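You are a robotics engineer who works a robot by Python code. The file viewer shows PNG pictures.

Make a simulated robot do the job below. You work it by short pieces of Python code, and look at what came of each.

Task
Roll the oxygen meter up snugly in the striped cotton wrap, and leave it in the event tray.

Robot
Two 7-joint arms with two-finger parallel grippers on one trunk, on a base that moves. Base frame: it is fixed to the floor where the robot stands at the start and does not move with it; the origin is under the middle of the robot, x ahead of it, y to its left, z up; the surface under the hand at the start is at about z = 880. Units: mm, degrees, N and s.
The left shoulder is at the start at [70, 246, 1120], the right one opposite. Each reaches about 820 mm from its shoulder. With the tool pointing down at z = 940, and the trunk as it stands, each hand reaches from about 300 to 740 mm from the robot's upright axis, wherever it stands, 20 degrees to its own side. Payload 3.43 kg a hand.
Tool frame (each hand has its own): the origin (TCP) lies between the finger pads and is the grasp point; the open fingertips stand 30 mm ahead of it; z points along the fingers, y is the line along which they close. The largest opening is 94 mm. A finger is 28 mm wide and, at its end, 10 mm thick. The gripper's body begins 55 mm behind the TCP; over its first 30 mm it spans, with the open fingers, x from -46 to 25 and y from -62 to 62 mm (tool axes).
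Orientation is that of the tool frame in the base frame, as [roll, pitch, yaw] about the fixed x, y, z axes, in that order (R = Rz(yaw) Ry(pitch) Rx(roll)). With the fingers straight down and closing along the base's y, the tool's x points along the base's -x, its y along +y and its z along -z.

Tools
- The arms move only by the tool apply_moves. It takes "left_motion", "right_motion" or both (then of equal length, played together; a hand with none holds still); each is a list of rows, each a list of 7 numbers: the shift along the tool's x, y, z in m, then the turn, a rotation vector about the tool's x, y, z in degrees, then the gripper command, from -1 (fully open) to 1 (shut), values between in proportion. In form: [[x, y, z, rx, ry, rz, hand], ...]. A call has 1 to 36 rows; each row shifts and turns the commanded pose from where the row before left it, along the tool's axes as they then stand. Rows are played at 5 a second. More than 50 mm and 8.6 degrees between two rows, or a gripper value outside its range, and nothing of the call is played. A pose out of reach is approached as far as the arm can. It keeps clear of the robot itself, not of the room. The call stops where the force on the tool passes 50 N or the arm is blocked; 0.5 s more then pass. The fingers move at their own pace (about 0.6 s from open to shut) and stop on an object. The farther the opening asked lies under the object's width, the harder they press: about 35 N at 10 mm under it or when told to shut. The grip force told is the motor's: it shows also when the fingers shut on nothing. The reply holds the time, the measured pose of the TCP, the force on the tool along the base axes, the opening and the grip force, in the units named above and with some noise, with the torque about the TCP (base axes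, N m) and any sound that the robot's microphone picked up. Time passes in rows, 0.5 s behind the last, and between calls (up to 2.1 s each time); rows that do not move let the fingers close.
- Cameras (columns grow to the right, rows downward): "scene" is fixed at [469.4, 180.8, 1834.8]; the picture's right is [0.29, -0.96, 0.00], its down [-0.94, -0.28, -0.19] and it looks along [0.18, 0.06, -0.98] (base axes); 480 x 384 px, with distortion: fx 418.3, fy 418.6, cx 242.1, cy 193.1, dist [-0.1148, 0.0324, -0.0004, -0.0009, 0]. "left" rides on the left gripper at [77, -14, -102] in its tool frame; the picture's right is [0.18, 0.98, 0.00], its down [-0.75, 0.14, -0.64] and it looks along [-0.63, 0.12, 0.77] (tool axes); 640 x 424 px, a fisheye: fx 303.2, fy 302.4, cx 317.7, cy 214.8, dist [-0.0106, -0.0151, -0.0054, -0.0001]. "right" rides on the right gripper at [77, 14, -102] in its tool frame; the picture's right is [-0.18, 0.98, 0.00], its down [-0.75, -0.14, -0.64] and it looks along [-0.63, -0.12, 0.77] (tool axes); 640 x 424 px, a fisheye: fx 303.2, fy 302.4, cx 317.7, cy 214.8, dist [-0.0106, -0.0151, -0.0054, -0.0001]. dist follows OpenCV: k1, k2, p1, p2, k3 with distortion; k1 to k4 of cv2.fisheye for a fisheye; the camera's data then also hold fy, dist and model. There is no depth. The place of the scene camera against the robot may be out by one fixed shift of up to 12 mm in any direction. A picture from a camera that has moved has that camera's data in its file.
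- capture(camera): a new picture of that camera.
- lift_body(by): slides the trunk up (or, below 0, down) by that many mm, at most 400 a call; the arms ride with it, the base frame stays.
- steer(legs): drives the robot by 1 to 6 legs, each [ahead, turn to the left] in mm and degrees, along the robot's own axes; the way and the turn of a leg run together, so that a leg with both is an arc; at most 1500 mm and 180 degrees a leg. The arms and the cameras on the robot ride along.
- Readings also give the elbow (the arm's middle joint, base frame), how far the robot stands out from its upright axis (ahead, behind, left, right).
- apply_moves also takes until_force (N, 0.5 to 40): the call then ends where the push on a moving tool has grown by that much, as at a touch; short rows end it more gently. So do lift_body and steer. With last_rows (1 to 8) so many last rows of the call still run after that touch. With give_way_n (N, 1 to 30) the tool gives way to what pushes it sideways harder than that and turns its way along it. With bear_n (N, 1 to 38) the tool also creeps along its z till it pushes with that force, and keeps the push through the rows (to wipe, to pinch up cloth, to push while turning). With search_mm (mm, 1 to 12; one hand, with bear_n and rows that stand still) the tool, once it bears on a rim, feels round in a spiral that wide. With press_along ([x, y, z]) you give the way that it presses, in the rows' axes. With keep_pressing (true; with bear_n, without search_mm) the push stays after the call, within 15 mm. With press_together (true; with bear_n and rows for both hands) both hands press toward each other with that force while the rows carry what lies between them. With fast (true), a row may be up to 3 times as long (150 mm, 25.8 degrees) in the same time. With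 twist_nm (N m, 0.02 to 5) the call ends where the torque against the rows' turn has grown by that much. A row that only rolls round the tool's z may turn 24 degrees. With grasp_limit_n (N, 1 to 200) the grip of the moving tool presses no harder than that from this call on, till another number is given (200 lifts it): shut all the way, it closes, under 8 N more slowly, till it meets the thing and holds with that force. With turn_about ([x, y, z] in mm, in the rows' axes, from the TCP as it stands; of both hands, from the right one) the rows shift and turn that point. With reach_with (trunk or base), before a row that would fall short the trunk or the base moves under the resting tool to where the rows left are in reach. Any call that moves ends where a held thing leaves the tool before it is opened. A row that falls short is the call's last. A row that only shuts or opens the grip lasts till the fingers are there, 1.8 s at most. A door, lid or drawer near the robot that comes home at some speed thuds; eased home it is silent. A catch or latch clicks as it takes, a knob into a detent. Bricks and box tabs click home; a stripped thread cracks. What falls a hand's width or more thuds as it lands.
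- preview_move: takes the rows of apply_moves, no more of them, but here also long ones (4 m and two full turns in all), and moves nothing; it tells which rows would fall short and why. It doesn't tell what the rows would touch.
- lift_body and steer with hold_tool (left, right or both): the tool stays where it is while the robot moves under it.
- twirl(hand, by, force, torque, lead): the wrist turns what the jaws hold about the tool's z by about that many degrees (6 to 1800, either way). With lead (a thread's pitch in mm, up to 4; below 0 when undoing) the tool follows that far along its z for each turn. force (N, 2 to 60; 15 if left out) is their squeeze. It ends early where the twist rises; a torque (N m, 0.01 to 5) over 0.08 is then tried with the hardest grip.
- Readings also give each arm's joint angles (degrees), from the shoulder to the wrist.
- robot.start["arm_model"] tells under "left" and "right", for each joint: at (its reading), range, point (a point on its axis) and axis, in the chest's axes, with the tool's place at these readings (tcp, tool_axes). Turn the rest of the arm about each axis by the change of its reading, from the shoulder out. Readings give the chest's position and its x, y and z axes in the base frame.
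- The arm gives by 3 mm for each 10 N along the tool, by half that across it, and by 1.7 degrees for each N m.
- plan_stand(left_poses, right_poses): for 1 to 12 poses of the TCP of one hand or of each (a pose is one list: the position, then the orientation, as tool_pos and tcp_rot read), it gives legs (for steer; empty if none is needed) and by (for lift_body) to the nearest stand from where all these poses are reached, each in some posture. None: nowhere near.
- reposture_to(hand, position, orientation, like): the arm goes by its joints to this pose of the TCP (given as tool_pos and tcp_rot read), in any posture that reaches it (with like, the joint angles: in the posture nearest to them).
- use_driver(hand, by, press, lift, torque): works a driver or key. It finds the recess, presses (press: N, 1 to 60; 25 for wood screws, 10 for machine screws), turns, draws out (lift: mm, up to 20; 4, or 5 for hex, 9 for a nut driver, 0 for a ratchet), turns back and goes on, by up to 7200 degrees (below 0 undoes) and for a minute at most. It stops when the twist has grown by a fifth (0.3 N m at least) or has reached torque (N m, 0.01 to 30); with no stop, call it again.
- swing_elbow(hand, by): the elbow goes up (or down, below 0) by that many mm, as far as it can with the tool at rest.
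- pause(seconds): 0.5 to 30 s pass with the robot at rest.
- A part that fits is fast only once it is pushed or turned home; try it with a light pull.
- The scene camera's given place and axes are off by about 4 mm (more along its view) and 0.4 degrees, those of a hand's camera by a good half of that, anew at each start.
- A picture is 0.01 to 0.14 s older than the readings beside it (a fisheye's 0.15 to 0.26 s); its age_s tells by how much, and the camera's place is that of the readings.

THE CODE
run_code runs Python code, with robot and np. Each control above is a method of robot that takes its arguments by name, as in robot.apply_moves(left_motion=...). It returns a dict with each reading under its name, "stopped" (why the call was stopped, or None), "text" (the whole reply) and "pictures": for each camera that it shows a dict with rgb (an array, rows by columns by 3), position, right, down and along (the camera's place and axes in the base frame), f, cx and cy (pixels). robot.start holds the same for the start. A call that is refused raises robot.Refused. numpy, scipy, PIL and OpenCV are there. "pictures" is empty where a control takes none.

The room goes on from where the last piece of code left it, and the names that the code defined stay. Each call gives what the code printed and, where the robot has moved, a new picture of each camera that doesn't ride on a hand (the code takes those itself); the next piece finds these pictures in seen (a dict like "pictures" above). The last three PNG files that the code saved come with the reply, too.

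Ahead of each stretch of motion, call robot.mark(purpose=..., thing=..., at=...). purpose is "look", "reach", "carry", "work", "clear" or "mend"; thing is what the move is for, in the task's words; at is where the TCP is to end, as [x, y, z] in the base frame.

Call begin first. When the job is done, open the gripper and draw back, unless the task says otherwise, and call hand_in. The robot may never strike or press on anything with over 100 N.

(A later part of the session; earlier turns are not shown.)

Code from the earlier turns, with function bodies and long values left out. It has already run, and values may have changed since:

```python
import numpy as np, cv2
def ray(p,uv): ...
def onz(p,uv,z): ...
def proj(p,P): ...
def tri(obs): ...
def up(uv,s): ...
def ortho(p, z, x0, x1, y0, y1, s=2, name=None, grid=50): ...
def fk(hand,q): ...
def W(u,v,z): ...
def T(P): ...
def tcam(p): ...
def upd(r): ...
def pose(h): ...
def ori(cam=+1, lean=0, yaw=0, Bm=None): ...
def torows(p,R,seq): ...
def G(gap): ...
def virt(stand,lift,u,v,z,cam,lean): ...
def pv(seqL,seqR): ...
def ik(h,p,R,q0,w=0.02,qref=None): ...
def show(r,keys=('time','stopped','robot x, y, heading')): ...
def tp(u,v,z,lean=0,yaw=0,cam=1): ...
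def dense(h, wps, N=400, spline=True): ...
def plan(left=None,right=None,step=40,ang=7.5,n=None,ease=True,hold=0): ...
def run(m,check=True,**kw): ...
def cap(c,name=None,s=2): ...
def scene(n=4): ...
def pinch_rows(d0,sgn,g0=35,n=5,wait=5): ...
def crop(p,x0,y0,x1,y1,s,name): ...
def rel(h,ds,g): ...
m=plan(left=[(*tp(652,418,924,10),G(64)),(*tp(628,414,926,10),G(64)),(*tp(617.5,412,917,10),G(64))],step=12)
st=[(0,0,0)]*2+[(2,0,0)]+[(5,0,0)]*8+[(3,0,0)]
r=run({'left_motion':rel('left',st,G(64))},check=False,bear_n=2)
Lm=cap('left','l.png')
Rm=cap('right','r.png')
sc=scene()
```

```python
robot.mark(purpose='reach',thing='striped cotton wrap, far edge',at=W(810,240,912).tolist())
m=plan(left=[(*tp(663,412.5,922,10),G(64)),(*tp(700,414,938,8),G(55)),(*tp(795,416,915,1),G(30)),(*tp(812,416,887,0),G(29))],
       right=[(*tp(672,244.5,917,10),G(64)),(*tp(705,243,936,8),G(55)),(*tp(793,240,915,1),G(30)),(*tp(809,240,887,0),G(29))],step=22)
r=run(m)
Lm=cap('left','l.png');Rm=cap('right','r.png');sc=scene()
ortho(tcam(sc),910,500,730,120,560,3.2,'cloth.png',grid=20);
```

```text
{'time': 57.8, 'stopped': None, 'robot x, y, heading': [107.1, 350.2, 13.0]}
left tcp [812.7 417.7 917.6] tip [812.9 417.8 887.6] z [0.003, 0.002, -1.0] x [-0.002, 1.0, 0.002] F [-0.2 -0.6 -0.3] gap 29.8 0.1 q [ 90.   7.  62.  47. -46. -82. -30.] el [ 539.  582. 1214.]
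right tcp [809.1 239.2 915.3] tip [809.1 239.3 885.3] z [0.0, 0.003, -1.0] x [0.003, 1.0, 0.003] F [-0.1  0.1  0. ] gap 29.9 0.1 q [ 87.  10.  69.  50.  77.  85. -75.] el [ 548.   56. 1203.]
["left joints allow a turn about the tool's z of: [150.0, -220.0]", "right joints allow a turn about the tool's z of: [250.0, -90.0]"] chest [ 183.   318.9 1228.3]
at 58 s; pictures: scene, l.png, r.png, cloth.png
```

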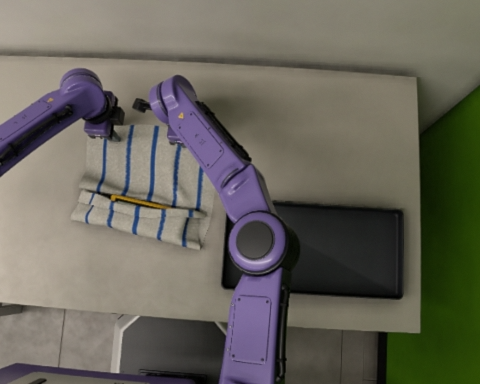

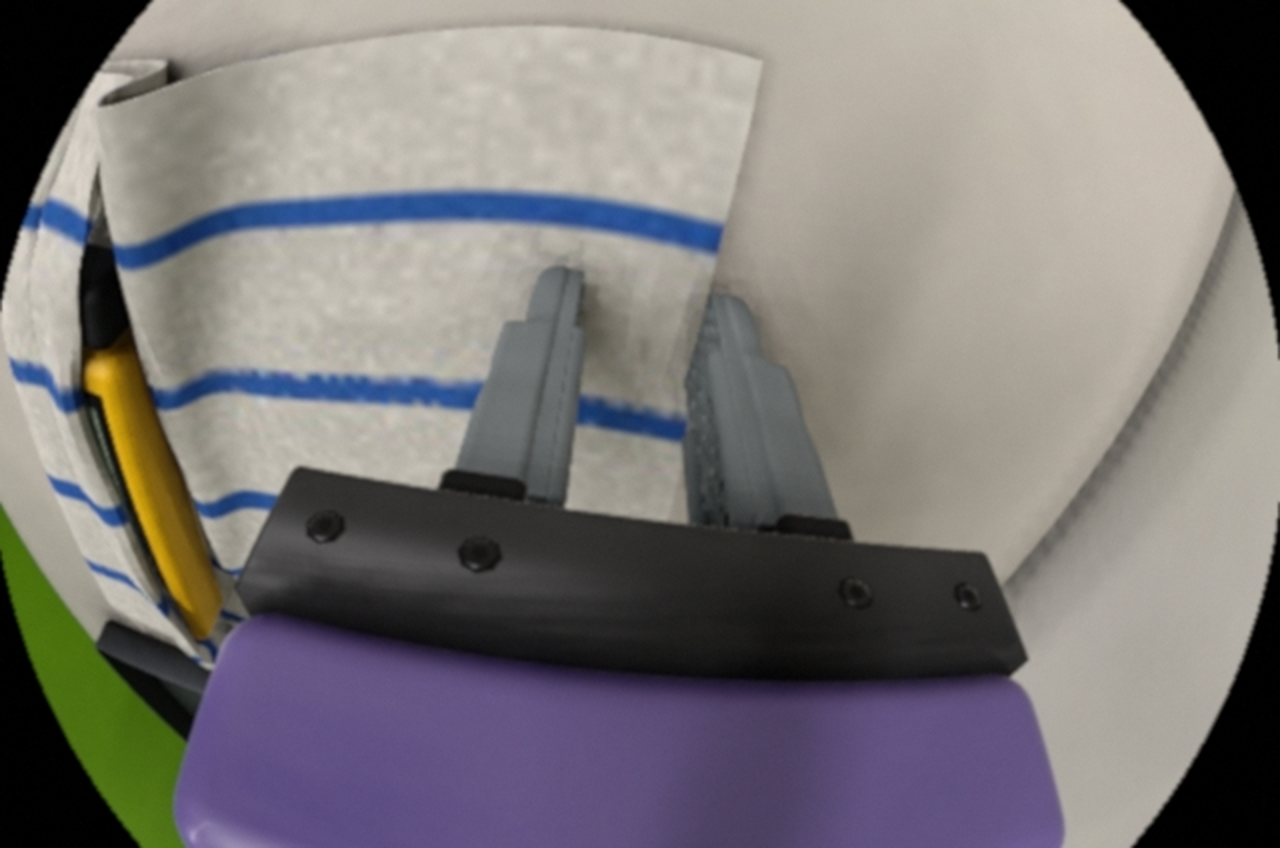

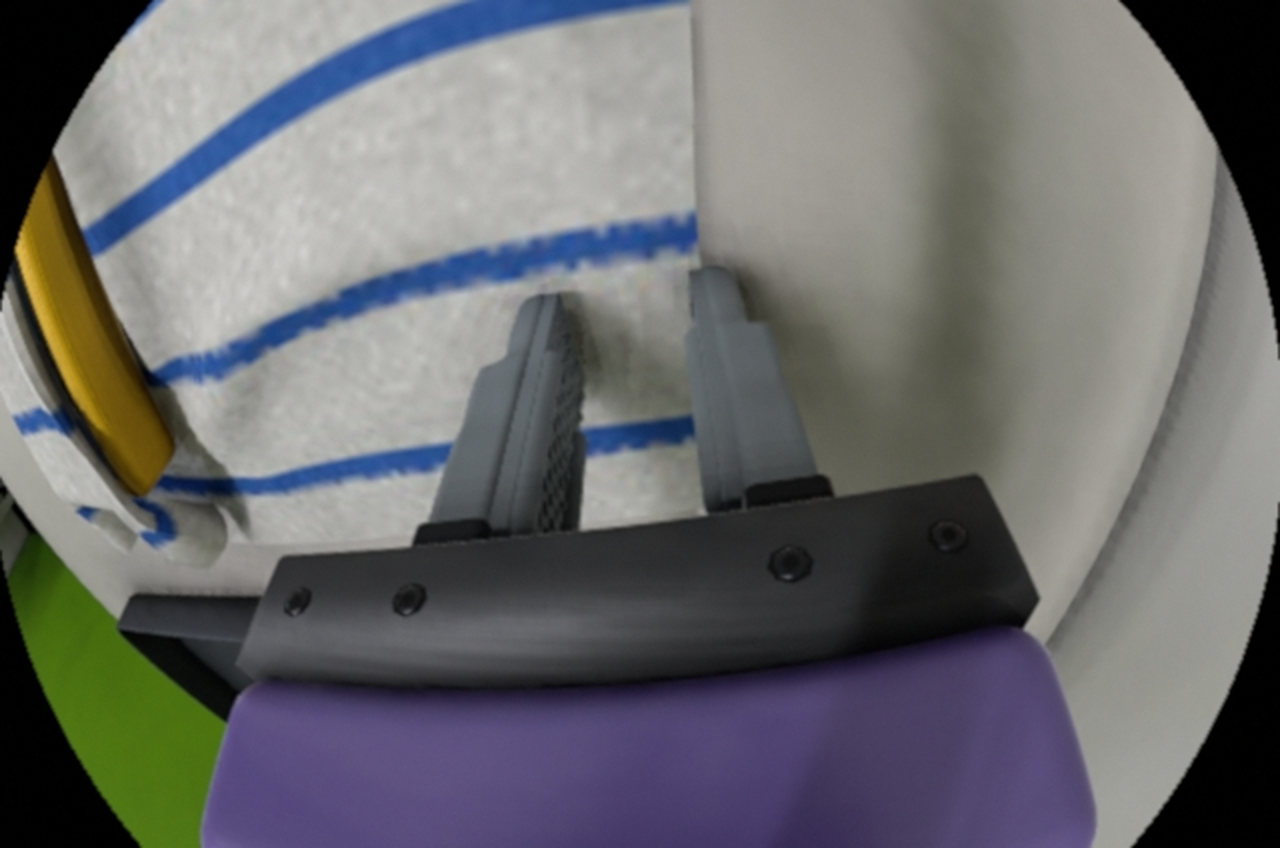

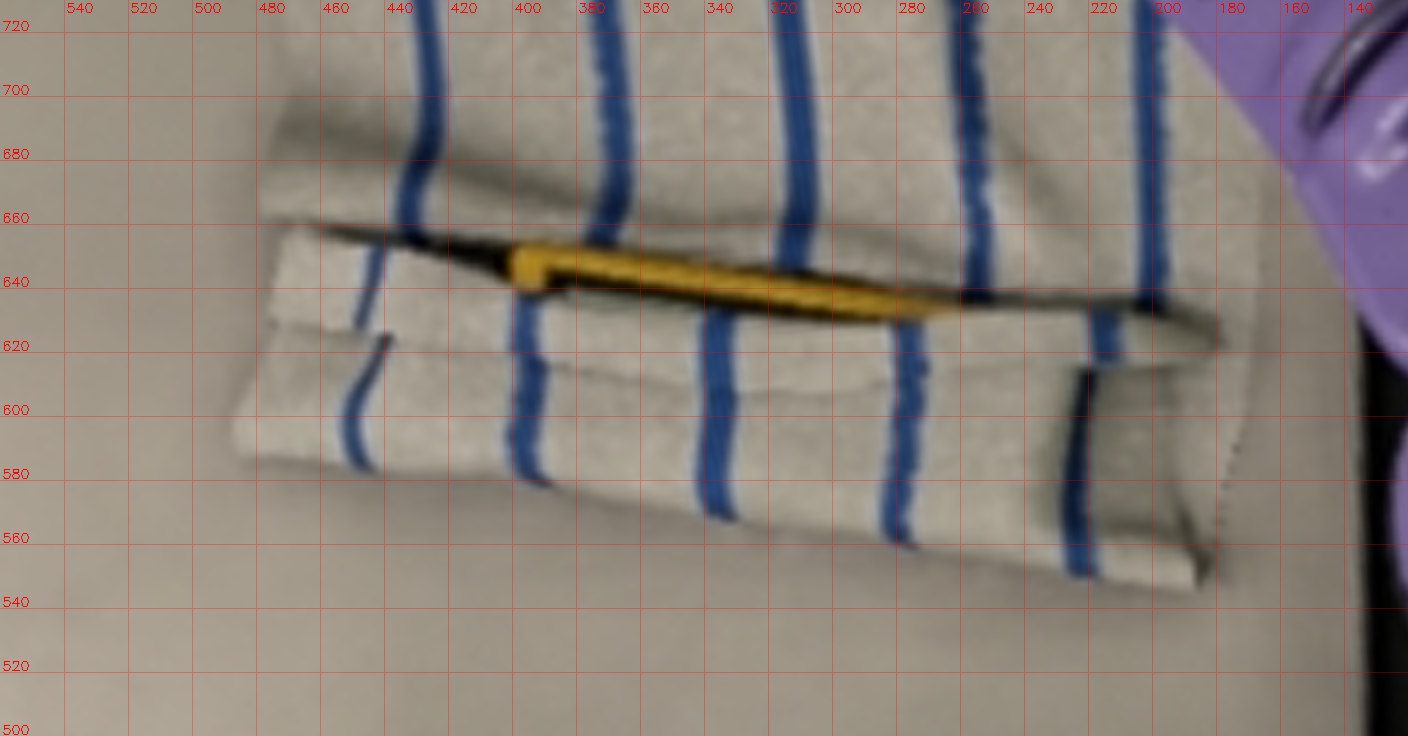

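```python
robot.mark(purpose='work',thing='striped cotton wrap, pinch the far edge',at=W(808,240,912).tolist())
def pinch_rows2(d0,dz,g0=29,n=5,wait=5):
    rows=[[0,d0/1000,dz/1000,0,0,0,G(g0)]]+[[0,0,0,0,0,0,G(g0)]]*wait
    for i in range(1,n+1): rows.append([0,0,0,0,0,0,G(g0*(1-i/n))])
    return rows+[[0,0,0,0,0,0,1.]]*2
m={'left_motion':pinch_rows2(-2.5,3.5),'right_motion':pinch_rows2(-2,1.5)}
r=run(m,check=False,bear_n=6)
Lm=cap('left','l.png');Rm=cap('right','r.png');sc=scene()
ortho(tcam(sc),910,500,730,120,560,3.2,'cloth.png',grid=20);
```

```text
{'time': 67.0, 'stopped': None, 'robot x, y, heading': [107.1, 350.2, 13.0]}
left tcp [809.7 417.2 911.5] tip [810.  417.1 881.5] z [0.012, -0.003, -1.0] x [-0.002, 1.0, -0.003] F [0.5 0.4 6.4] gap 2.1 35.0 q [ 90.   7.  61.  48. -47. -80. -31.] el [ 536.  582. 1213.]
right tcp [807.  239.7 910.8] tip [807.  239.8 880.8] z [0.002, 0.003, -1.0] x [-0.003, 1.0, 0.003] F [ 0.1 -0.5  4.9] gap 1.9 34.9 q [ 87.  10.  69.  50.  77.  85. -75.] el [ 543.   56. 1207.]
["left joints allow a turn about the tool's z of: [140.0, -220.0]", "right joints allow a turn about the tool's z of: [250.0, -90.0]"] chest [ 181.5  318.5 1228.4]
at 67 s; pictures: scene, l.png, r.png, cloth.png
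```

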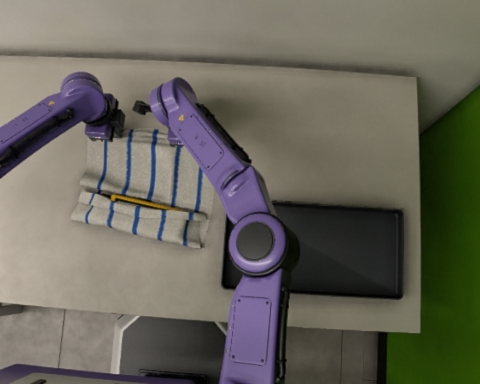

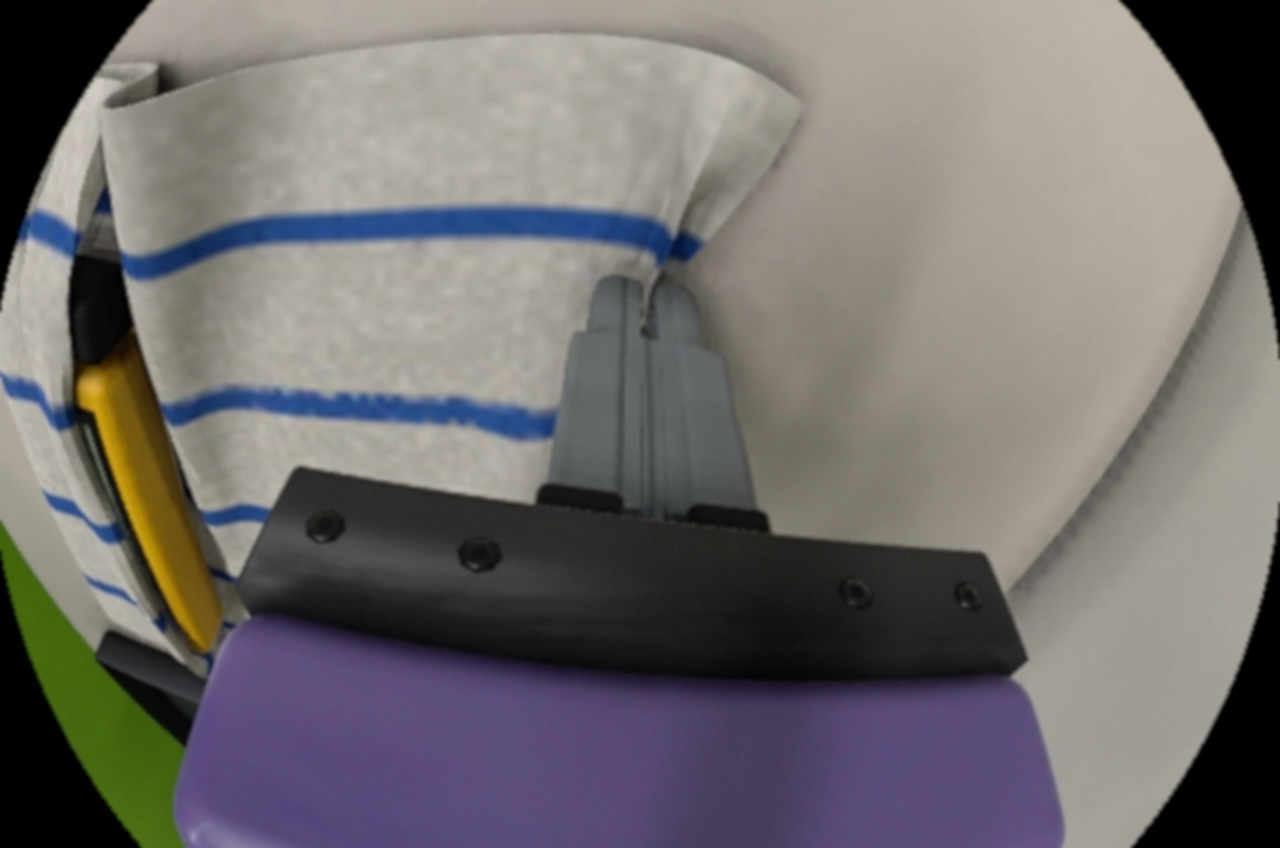

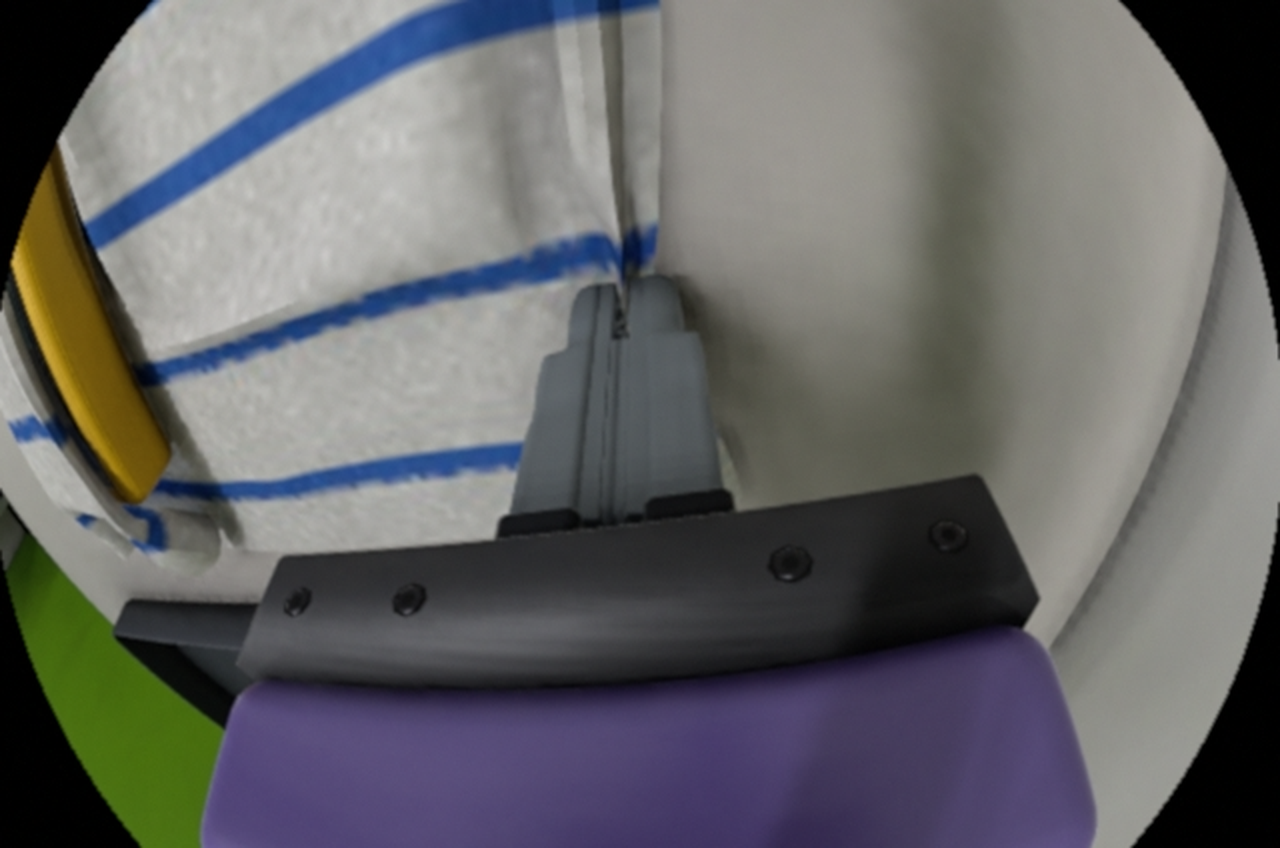

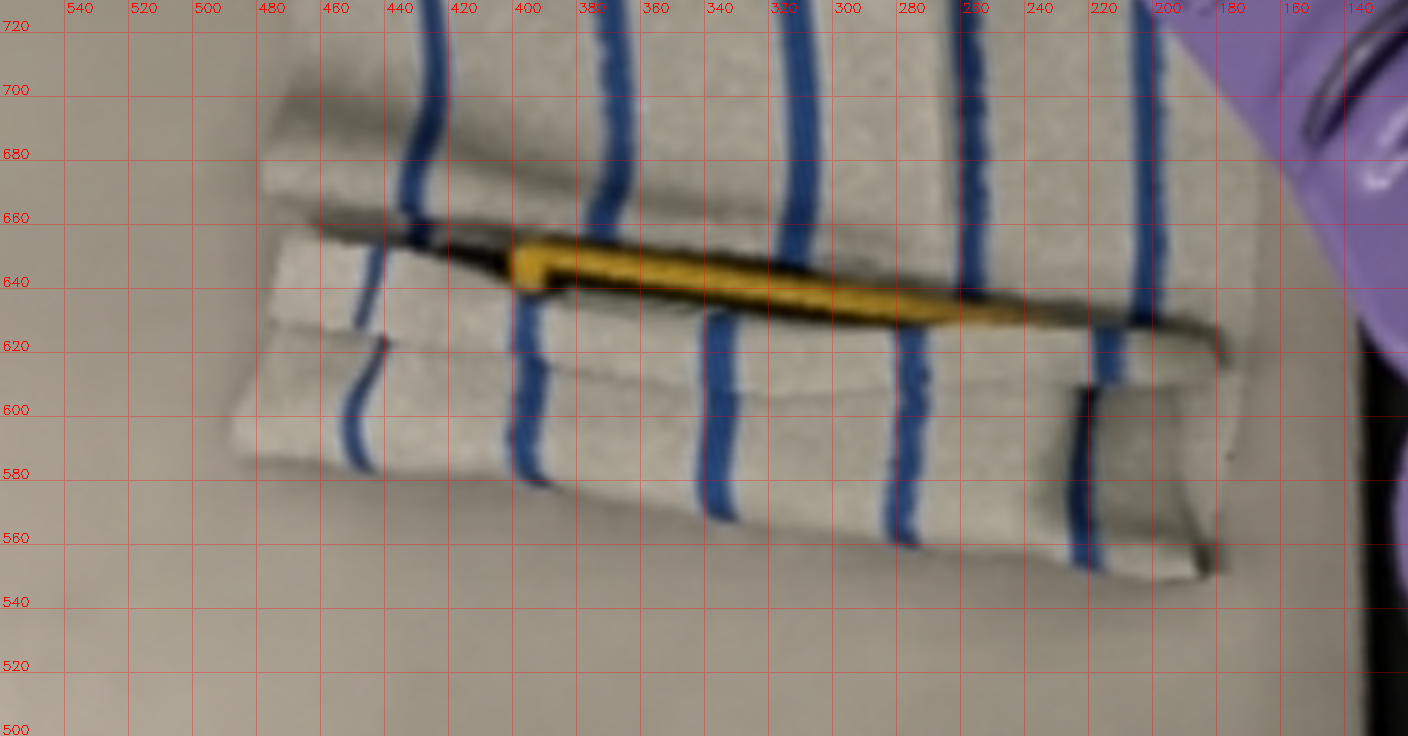

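```python
YAW=-7.2;C0=np.array([645.,330.])
def mp(d,s,z,lean=0,yaw=None):
    a=np.radians(YAW);n=np.array([np.cos(a),np.sin(a)]);ax=np.array([-np.sin(a),np.cos(a)]);q=C0+d*n+s*ax
    return tp(q[0],q[1],z,lean,YAW if yaw is None else yaw)
Lf=168
wl=[];wr=[]
for ph,b,lean in[(12,.45,0),(30,.9,-1),(55,1,-4),(80,1,-8)]:
    c,s_=np.cos(np.radians(ph)),np.sin(np.radians(ph))
    ll=153+(Lf-153)*b;lr=172+(Lf-172)*b
    wl.append((*mp(ll*c,107+(87-107)*b,882+ll*s_,lean,YAW*b),1));wr.append((*mp(lr*c,-69+(-90+69)*b,882+lr*s_,lean,YAW*b),1))
for ph,lean in[(108,-12),(135,-15)]:
    c,s_=np.cos(np.radians(ph)),np.sin(np.radians(ph))
    wl.append((*mp(-2+(Lf-32)*c,87,914+(Lf-32)*s_,lean),1));wr.append((*mp(-2+(Lf-32)*c,-90,914+(Lf-32)*s_,lean),1))
for ln in(-10,-15,-20):
    el=[(*mp(-130,87,960,ln),1),(*mp(-140,87,905,ln),1),(*mp(-150,87,930,ln),1)];er=[(*mp(-130,-90,960,ln),1),(*mp(-140,-90,905,ln),1),(*mp(-150,-90,930,ln),1)]
    print(ln,pv(wl+el,wr+er))
for w in wl+wr: print(T(w[0]+30*w[1][:,2]))
```

```text
-10 every row is in reach
-15 every row is in reach
-20 left hand would fall short: row 7, 9 (row 7: joint 4 at its end (1 is at the shoulder); short by 7.0 mm and 1.0 degrees; the last pose is in reach with the trunk moved by -250.0 mm; with reach_with the robot looks for a place from which the rows are in reach)
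[812.3 407.6 915.2]
[799.2 400.2 965.2]
[ 751.5  404.2 1019.6]
[ 684.8  412.7 1047.4]
[ 612.2  421.8 1043.3]
[ 558.5  428.6 1010.2]
[800.3 231.3 917.4]
[778.7 224.5 966.2]
[ 729.3  228.6 1019.6]
[ 662.7  237.1 1047.4]
[ 590.   246.2 1043.3]
[ 536.3  253.  1010.2]
at 67 s; pictures: scene
```

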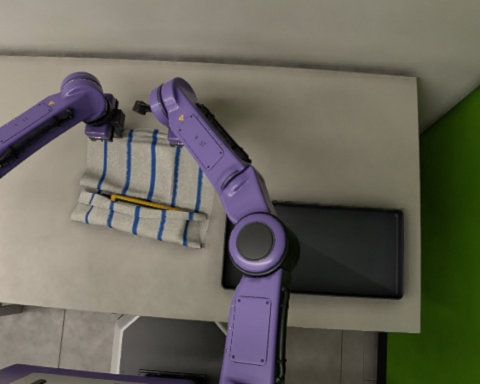

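```python
robot.mark(purpose='work',thing='striped cotton wrap, wind the long end round the meter',at=(mp(-138,-90,905,-15)[0]).tolist())
m=plan(left=wl,right=wr,step=22,ang=5);print(len(m['left_motion']))
r=run(m)
Lm=cap('left','l.png');Rm=cap('right','r.png');sc=scene()
ortho(tcam(sc),910,470,730,120,560,3.2,'cloth.png',grid=20);
```

```text
20
{'time': 71.5, 'stopped': None, 'robot x, y, heading': [107.1, 350.2, 13.0]}
left tcp [ 551.   429.4 1037.6] tip [ 558.5  428.6 1008.6] z [0.249, -0.027, -0.968] x [0.122, 0.993, 0.003] F [0.3 0.3 0. ] gap 2.1 34.1 q [128.  39.  55. 137. -71. -73.  15.] el [ 445.  734. 1362.]
right tcp [ 530.6  256.  1035.2] tip [ 538.2  255.1 1006.2] z [0.253, -0.032, -0.967] x [0.125, 0.992, 0.0] F [ 0.9 -1.1  0.5] gap 2.1 35.2 q [112.  33.  71. 136.  57.  92.  -8.] el [ 500.  -57. 1317.]
["left joints allow a turn about the tool's z of: [190.0, -240.0]", "right joints allow a turn about the tool's z of: [240.0, -170.0]"] chest [ 182.5  319.1 1227.2]
at 72 s; pictures: scene, l.png, r.png, cloth.png
```

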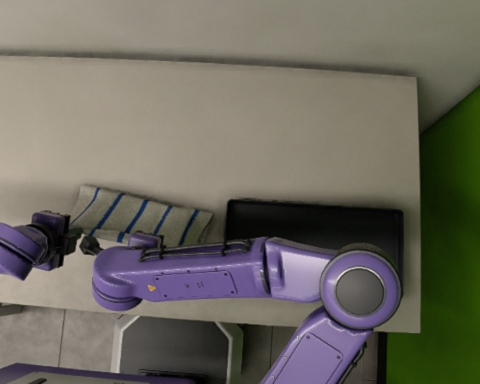

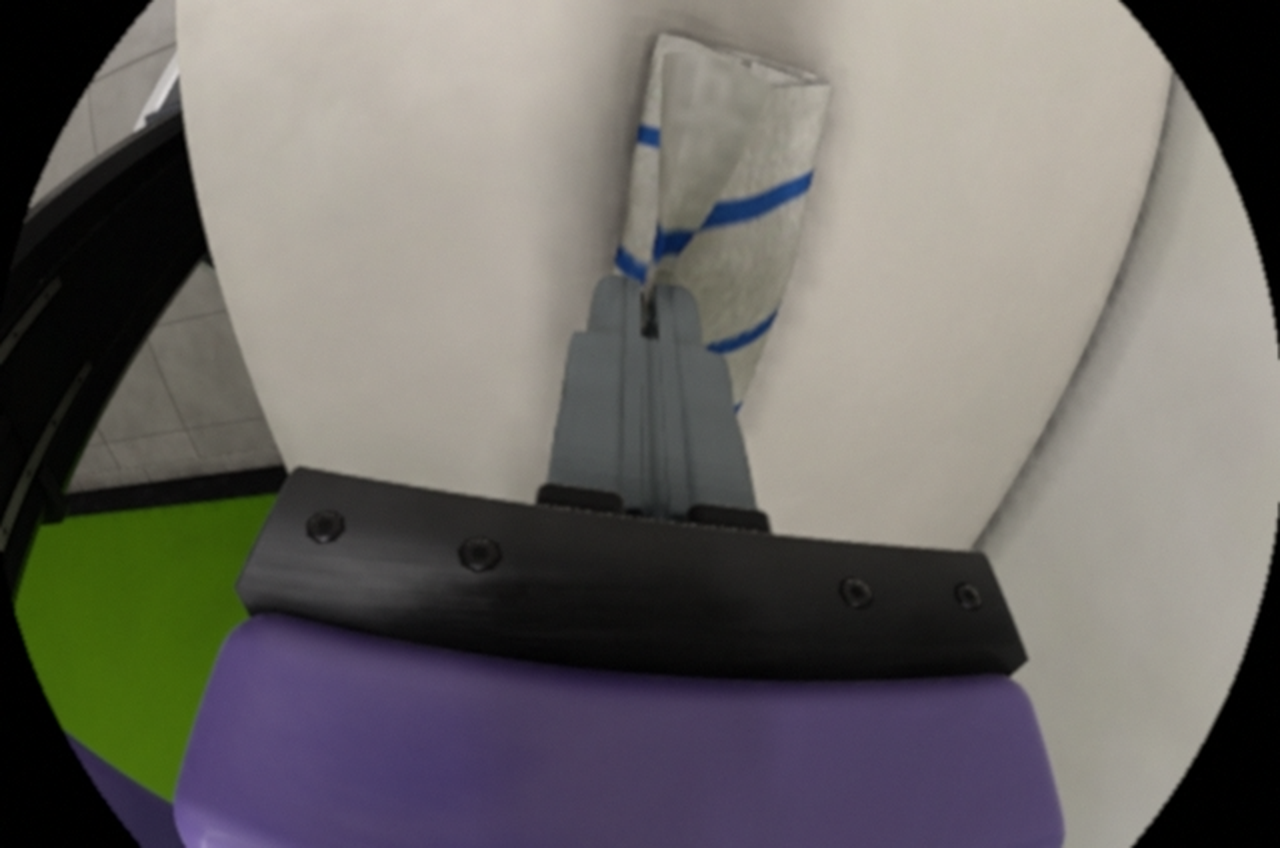

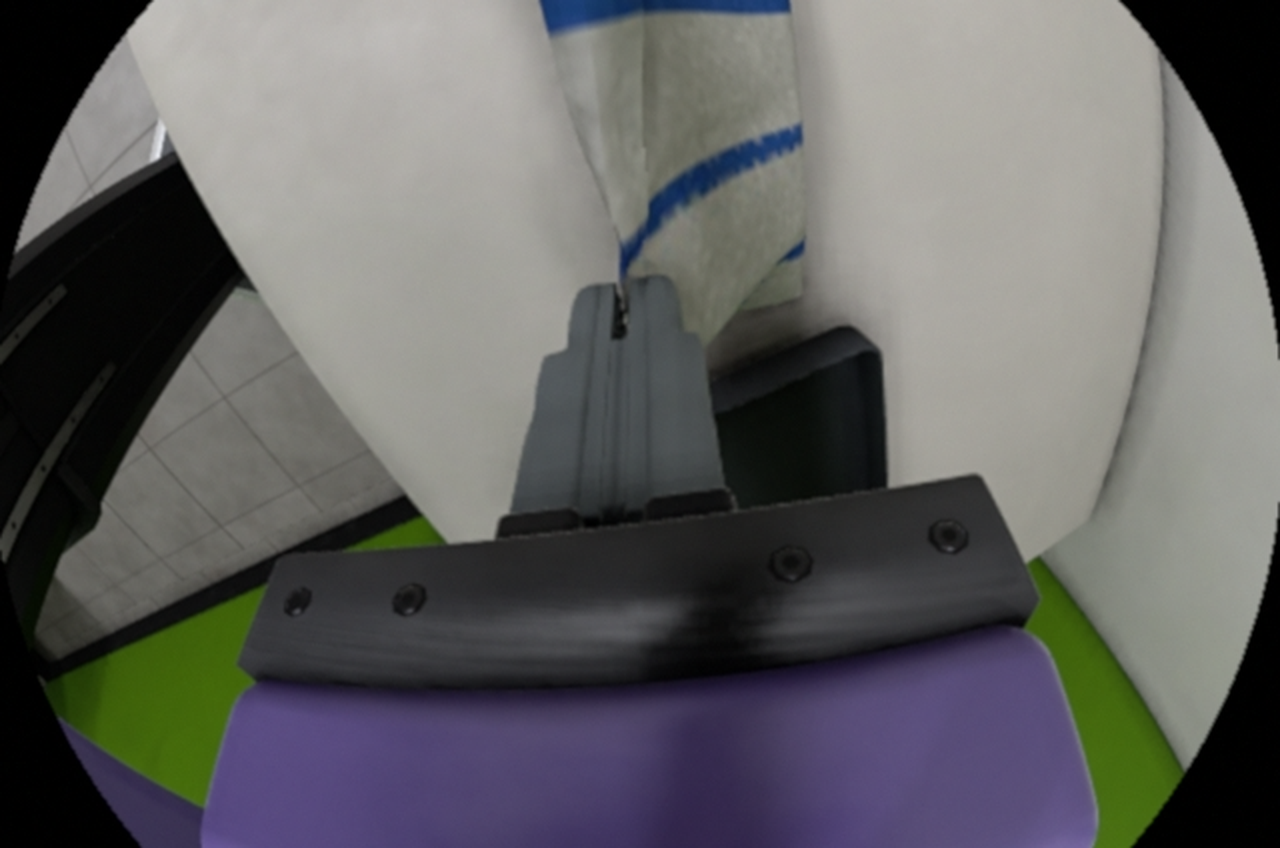

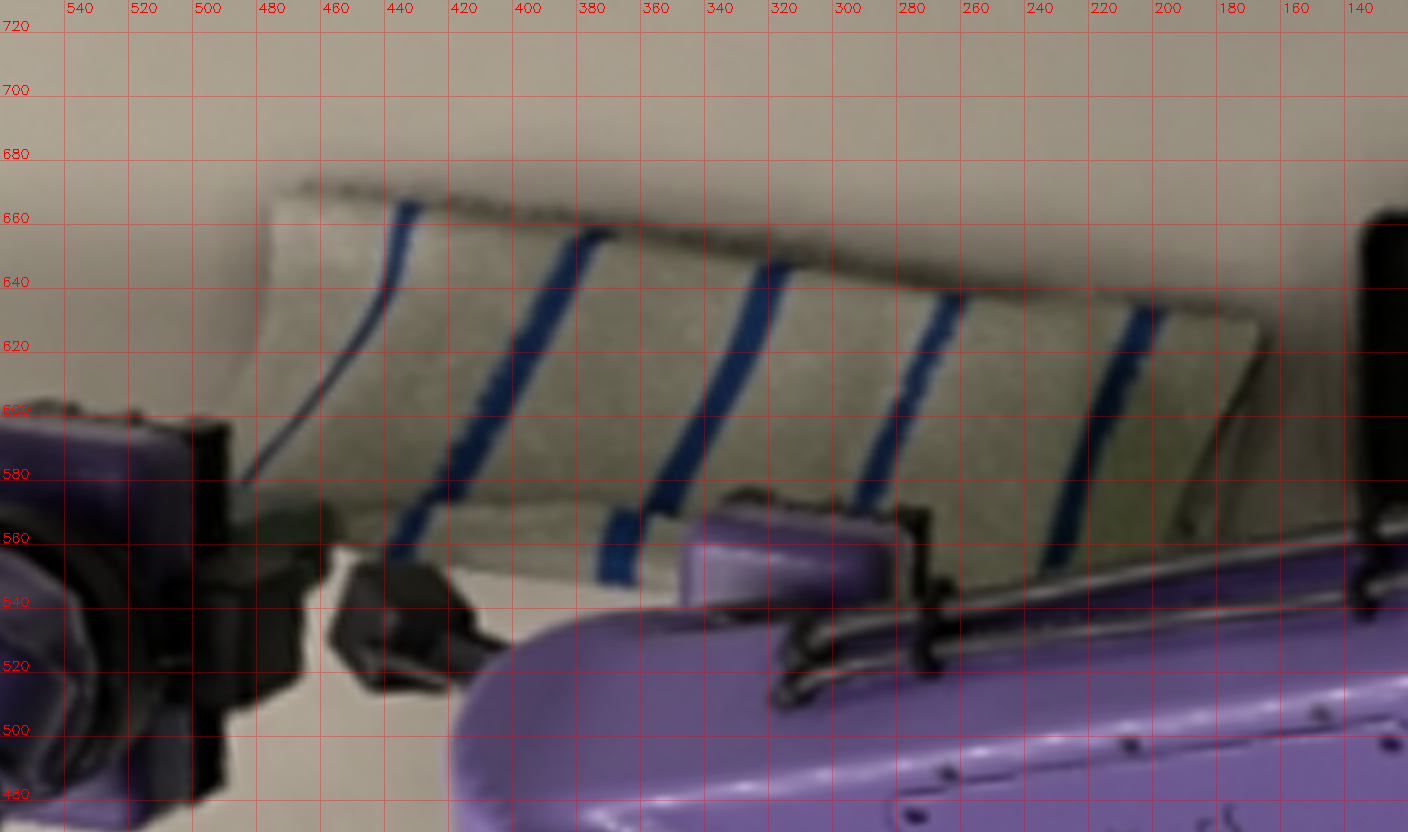

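```python
wl=[(*mp(-126,87,972,-15),1),(*mp(-140,87,935,-15),1),(*mp(-141,87,907,-15),1)]
wr=[(*mp(-124,-90,971,-15),1),(*mp(-137,-90,935,-15),1),(*mp(-137,-90,907,-15),1)]
m=plan(left=wl,right=wr,step=16,ang=5)
r=run(m)
Lm=cap('left','l.png');Rm=cap('right','r.png');sc=scene()
ortho(tcam(sc),910,470,730,120,560,3.2,'cloth.png',grid=20);
```

```text
{'time': 74.2, 'stopped': None, 'robot x, y, heading': [107.1, 350.2, 13.0]}
left tcp [510.1 434.8 935.2] tip [517.9 433.7 906.2] z [0.258, -0.036, -0.965] x [0.132, 0.991, -0.002] F [ 0.3 -0.8  0.2] gap 2.1 34.9 q [ 114.   34.   46.  140. -100.  -68.   32.] el [ 483.  716. 1310.]
right tcp [489.4 256.9 936.3] tip [497.2 256.1 907.3] z [0.261, -0.03, -0.965] x [0.125, 0.992, 0.003] F [ 0.2  1.1 -0.2] gap 2.1 35.4 q [100.  26.  60. 137.  37.  88.   8.] el [ 528.  -28. 1262.]
["left joints allow a turn about the tool's z of: [240.0, -140.0]", "right joints allow a turn about the tool's z of: [260.0, -220.0]"] chest [ 182.7  319.  1227.6]
at 74 s; pictures: scene, l.png, r.png, cloth.png
```

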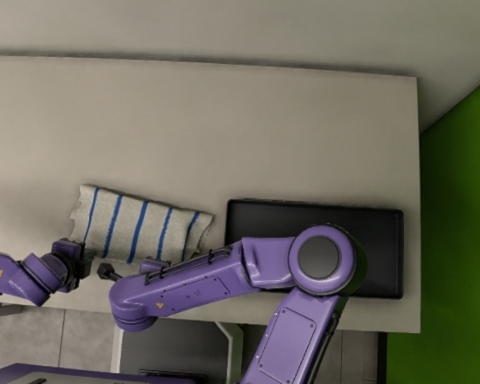

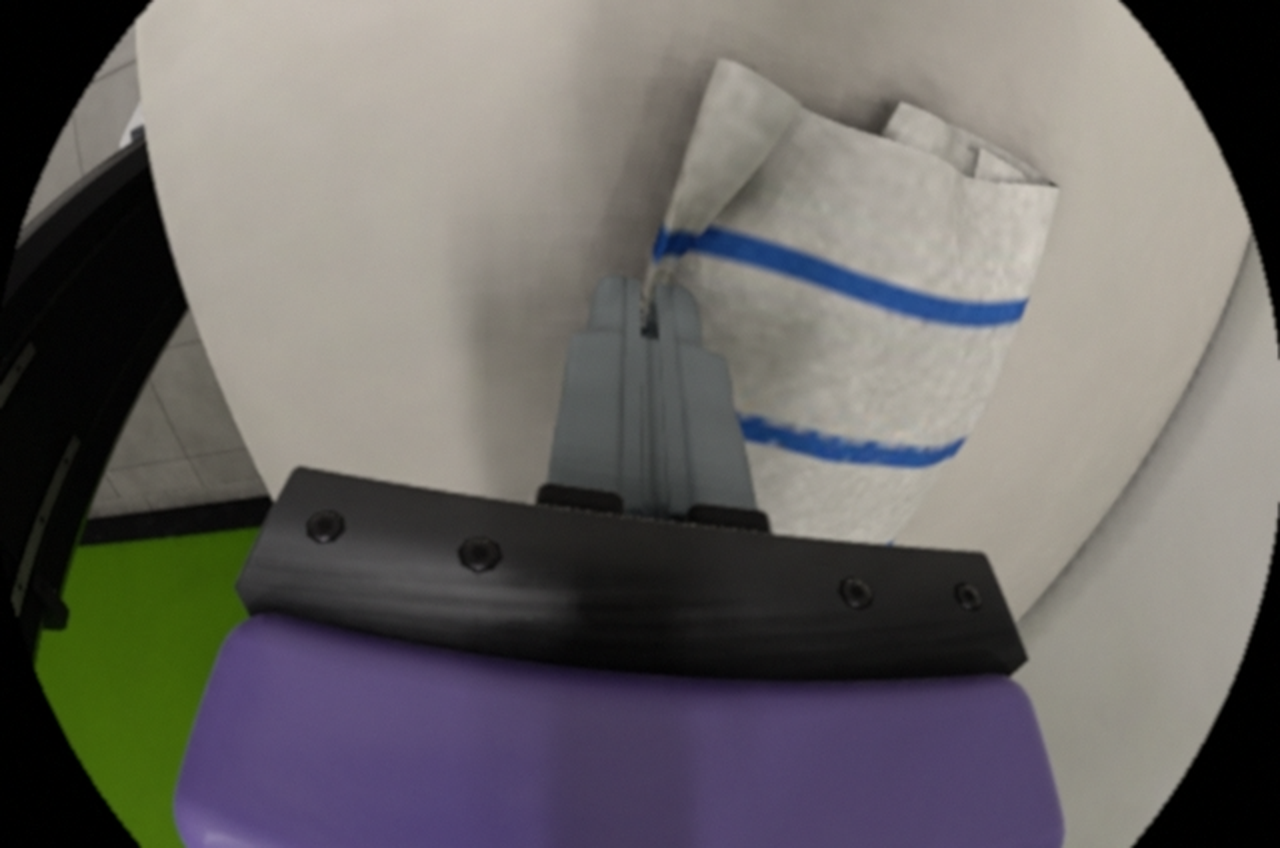

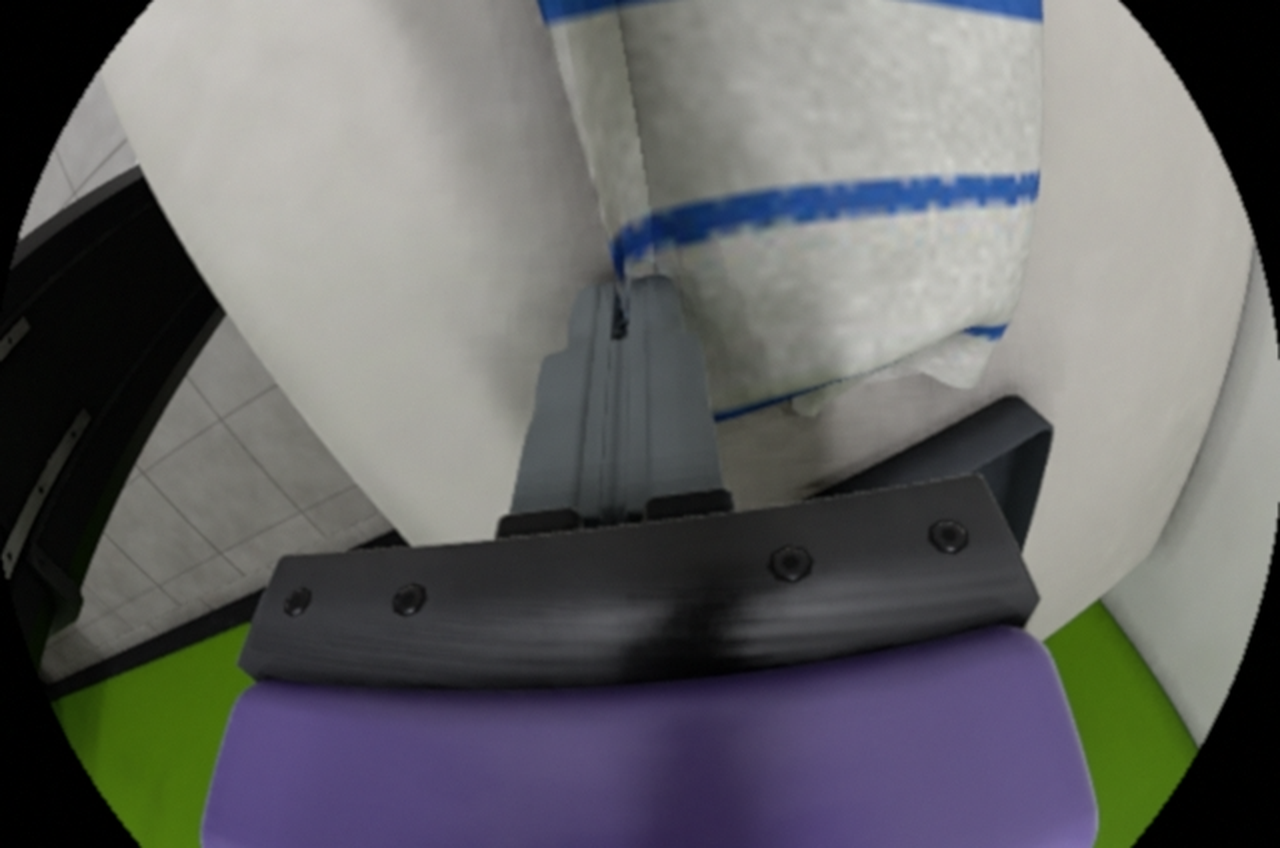

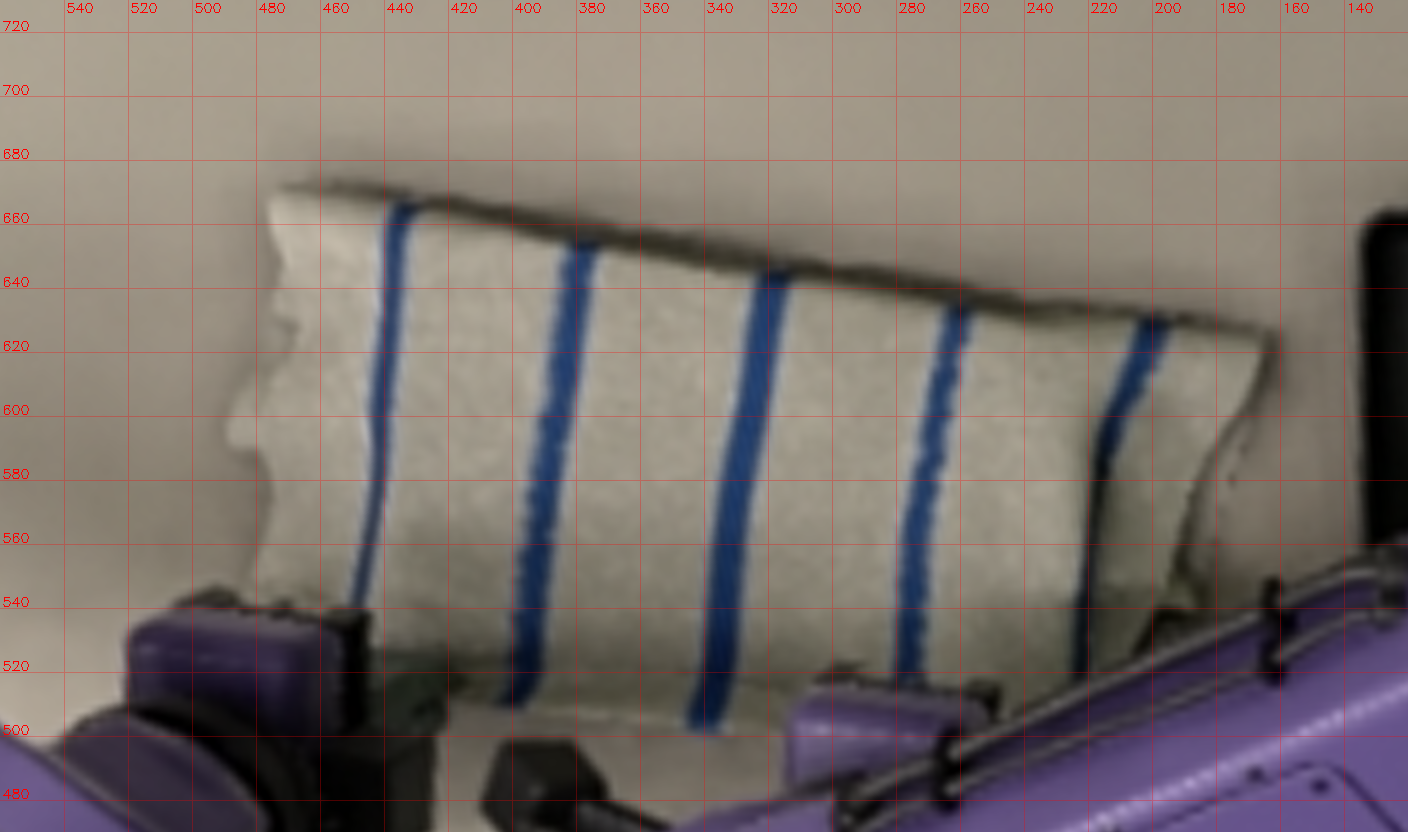

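```python
m=plan(left=[(*mp(-141,87,895,-14),1)],right=[(*mp(-134.5,-90,895,-14),1)],step=5,ease=False)
r=run(m)
robot.mark(purpose='clear',thing='striped cotton wrap, tail',at=(mp(-150,-90,950,-5)[0]).tolist())
rows=[[0,-.005,0,0,0,0,G(12)],[0,-.005,0,0,0,0,G(24)]]
r=run({'left_motion':rows,'right_motion':rows},check=False)
m=plan(left=[(*mp(-160,88,905,-8),G(28)),(*tp(520,470,950,0,-4),G(50)),(*tp(520,640,1010,0,0),G(94))],
       right=[(*mp(-154,-90,905,-8),G(28)),(*mp(-130,-75,945,-3),G(60)),(*mp(-37,-2,962,0),G(94))],step=26)
r=run(m)
Rm=cap('right','r.png');sc=scene()
ortho(tcam(sc),910,470,730,120,560,3.2,'cloth.png',grid=20);Lm=cap('left','l.png')
```

```text
{'time': 75.4, 'stopped': None, 'robot x, y, heading': [107.1, 350.2, 13.0]}
left tcp [510.3 434.9 922.8] tip [517.5 434.  893.7] z [0.24, -0.03, -0.97] x [0.124, 0.992, 0.0] F [-0.3 -0.3  0.2] gap 2.1 35.0 q [ 112.   33.   45.  139. -101.  -67.   32.] el [ 487.  711. 1306.]
right tcp [492.5 259.9 924.9] tip [499.6 258.8 895.8] z [0.24, -0.034, -0.97] x [0.125, 0.992, -0.003] F [ 0.8 -0.4 -0.3] gap 2.1 35.5 q [ 99.  26.  59. 135.  38.  86.   8.] el [ 527.  -26. 1255.]
["left joints allow a turn about the tool's z of: [240.0, -140.0]", "right joints allow a turn about the tool's z of: [290.0, -210.0]"] chest [ 182.7  319.2 1227.6]
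{'time': 76.3, 'stopped': None, 'robot x, y, heading': [107.1, 350.2, 13.0]}
left tcp [499.4 436.3 920.8] tip [506.6 435.4 891.7] z [0.238, -0.03, -0.971] x [0.124, 0.992, -0.0] F [-0.3  0.7 -0.4] gap 23.8 0.1 q [ 112.   33.   44.  140. -102.  -68.   34.] el [ 489.  712. 1304.]
right tcp [483.6 259.  921.3] tip [490.8 258.  892.2] z [0.24, -0.034, -0.97] x [0.125, 0.992, -0.003] F [-0.3  0.7  0.3] gap 24.1 0.1 q [ 98.  25.  58. 136.  36.  87.  10.] el [ 532.  -21. 1252.]
["left joints allow a turn about the tool's z of: [240.0, -140.0]", "right joints allow a turn about the tool's z of: [280.0, -220.0]"] chest [ 182.5  319.1 1227.6]
{'time': 79.4, 'stopped': None, 'robot x, y, heading': [107.1, 350.2, 13.0]}
left tcp [ 520.8  639.5 1042.6] tip [ 521.   639.5 1012.6] z [0.007, -0.0, -1.0] x [0.003, 1.0, -0.0] F [-0.6 -0.5 -0.2] gap 92.0 0.1 q [ 148.   94.   34.  138.  -54. -114.   -7.] el [ 261.  857. 1214.]
right tcp [610.2 334.  991.7] tip [610.1 333.9 961.7] z [-0.0, -0.002, -1.0] x [0.129, 0.992, -0.002] F [0.3 0.1 0.7] gap 91.9 0.1 q [100.  18.  73. 102.  70.  89. -26.] el [ 537.   20. 1266.]
["left joints allow a turn about the tool's z of: [170.0, -180.0]", "right joints allow a turn about the tool's z of: [260.0, -140.0]"] chest [ 182.6  319.7 1229. ]
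at 79 s; pictures: scene, r.png, cloth.png, l.png
```

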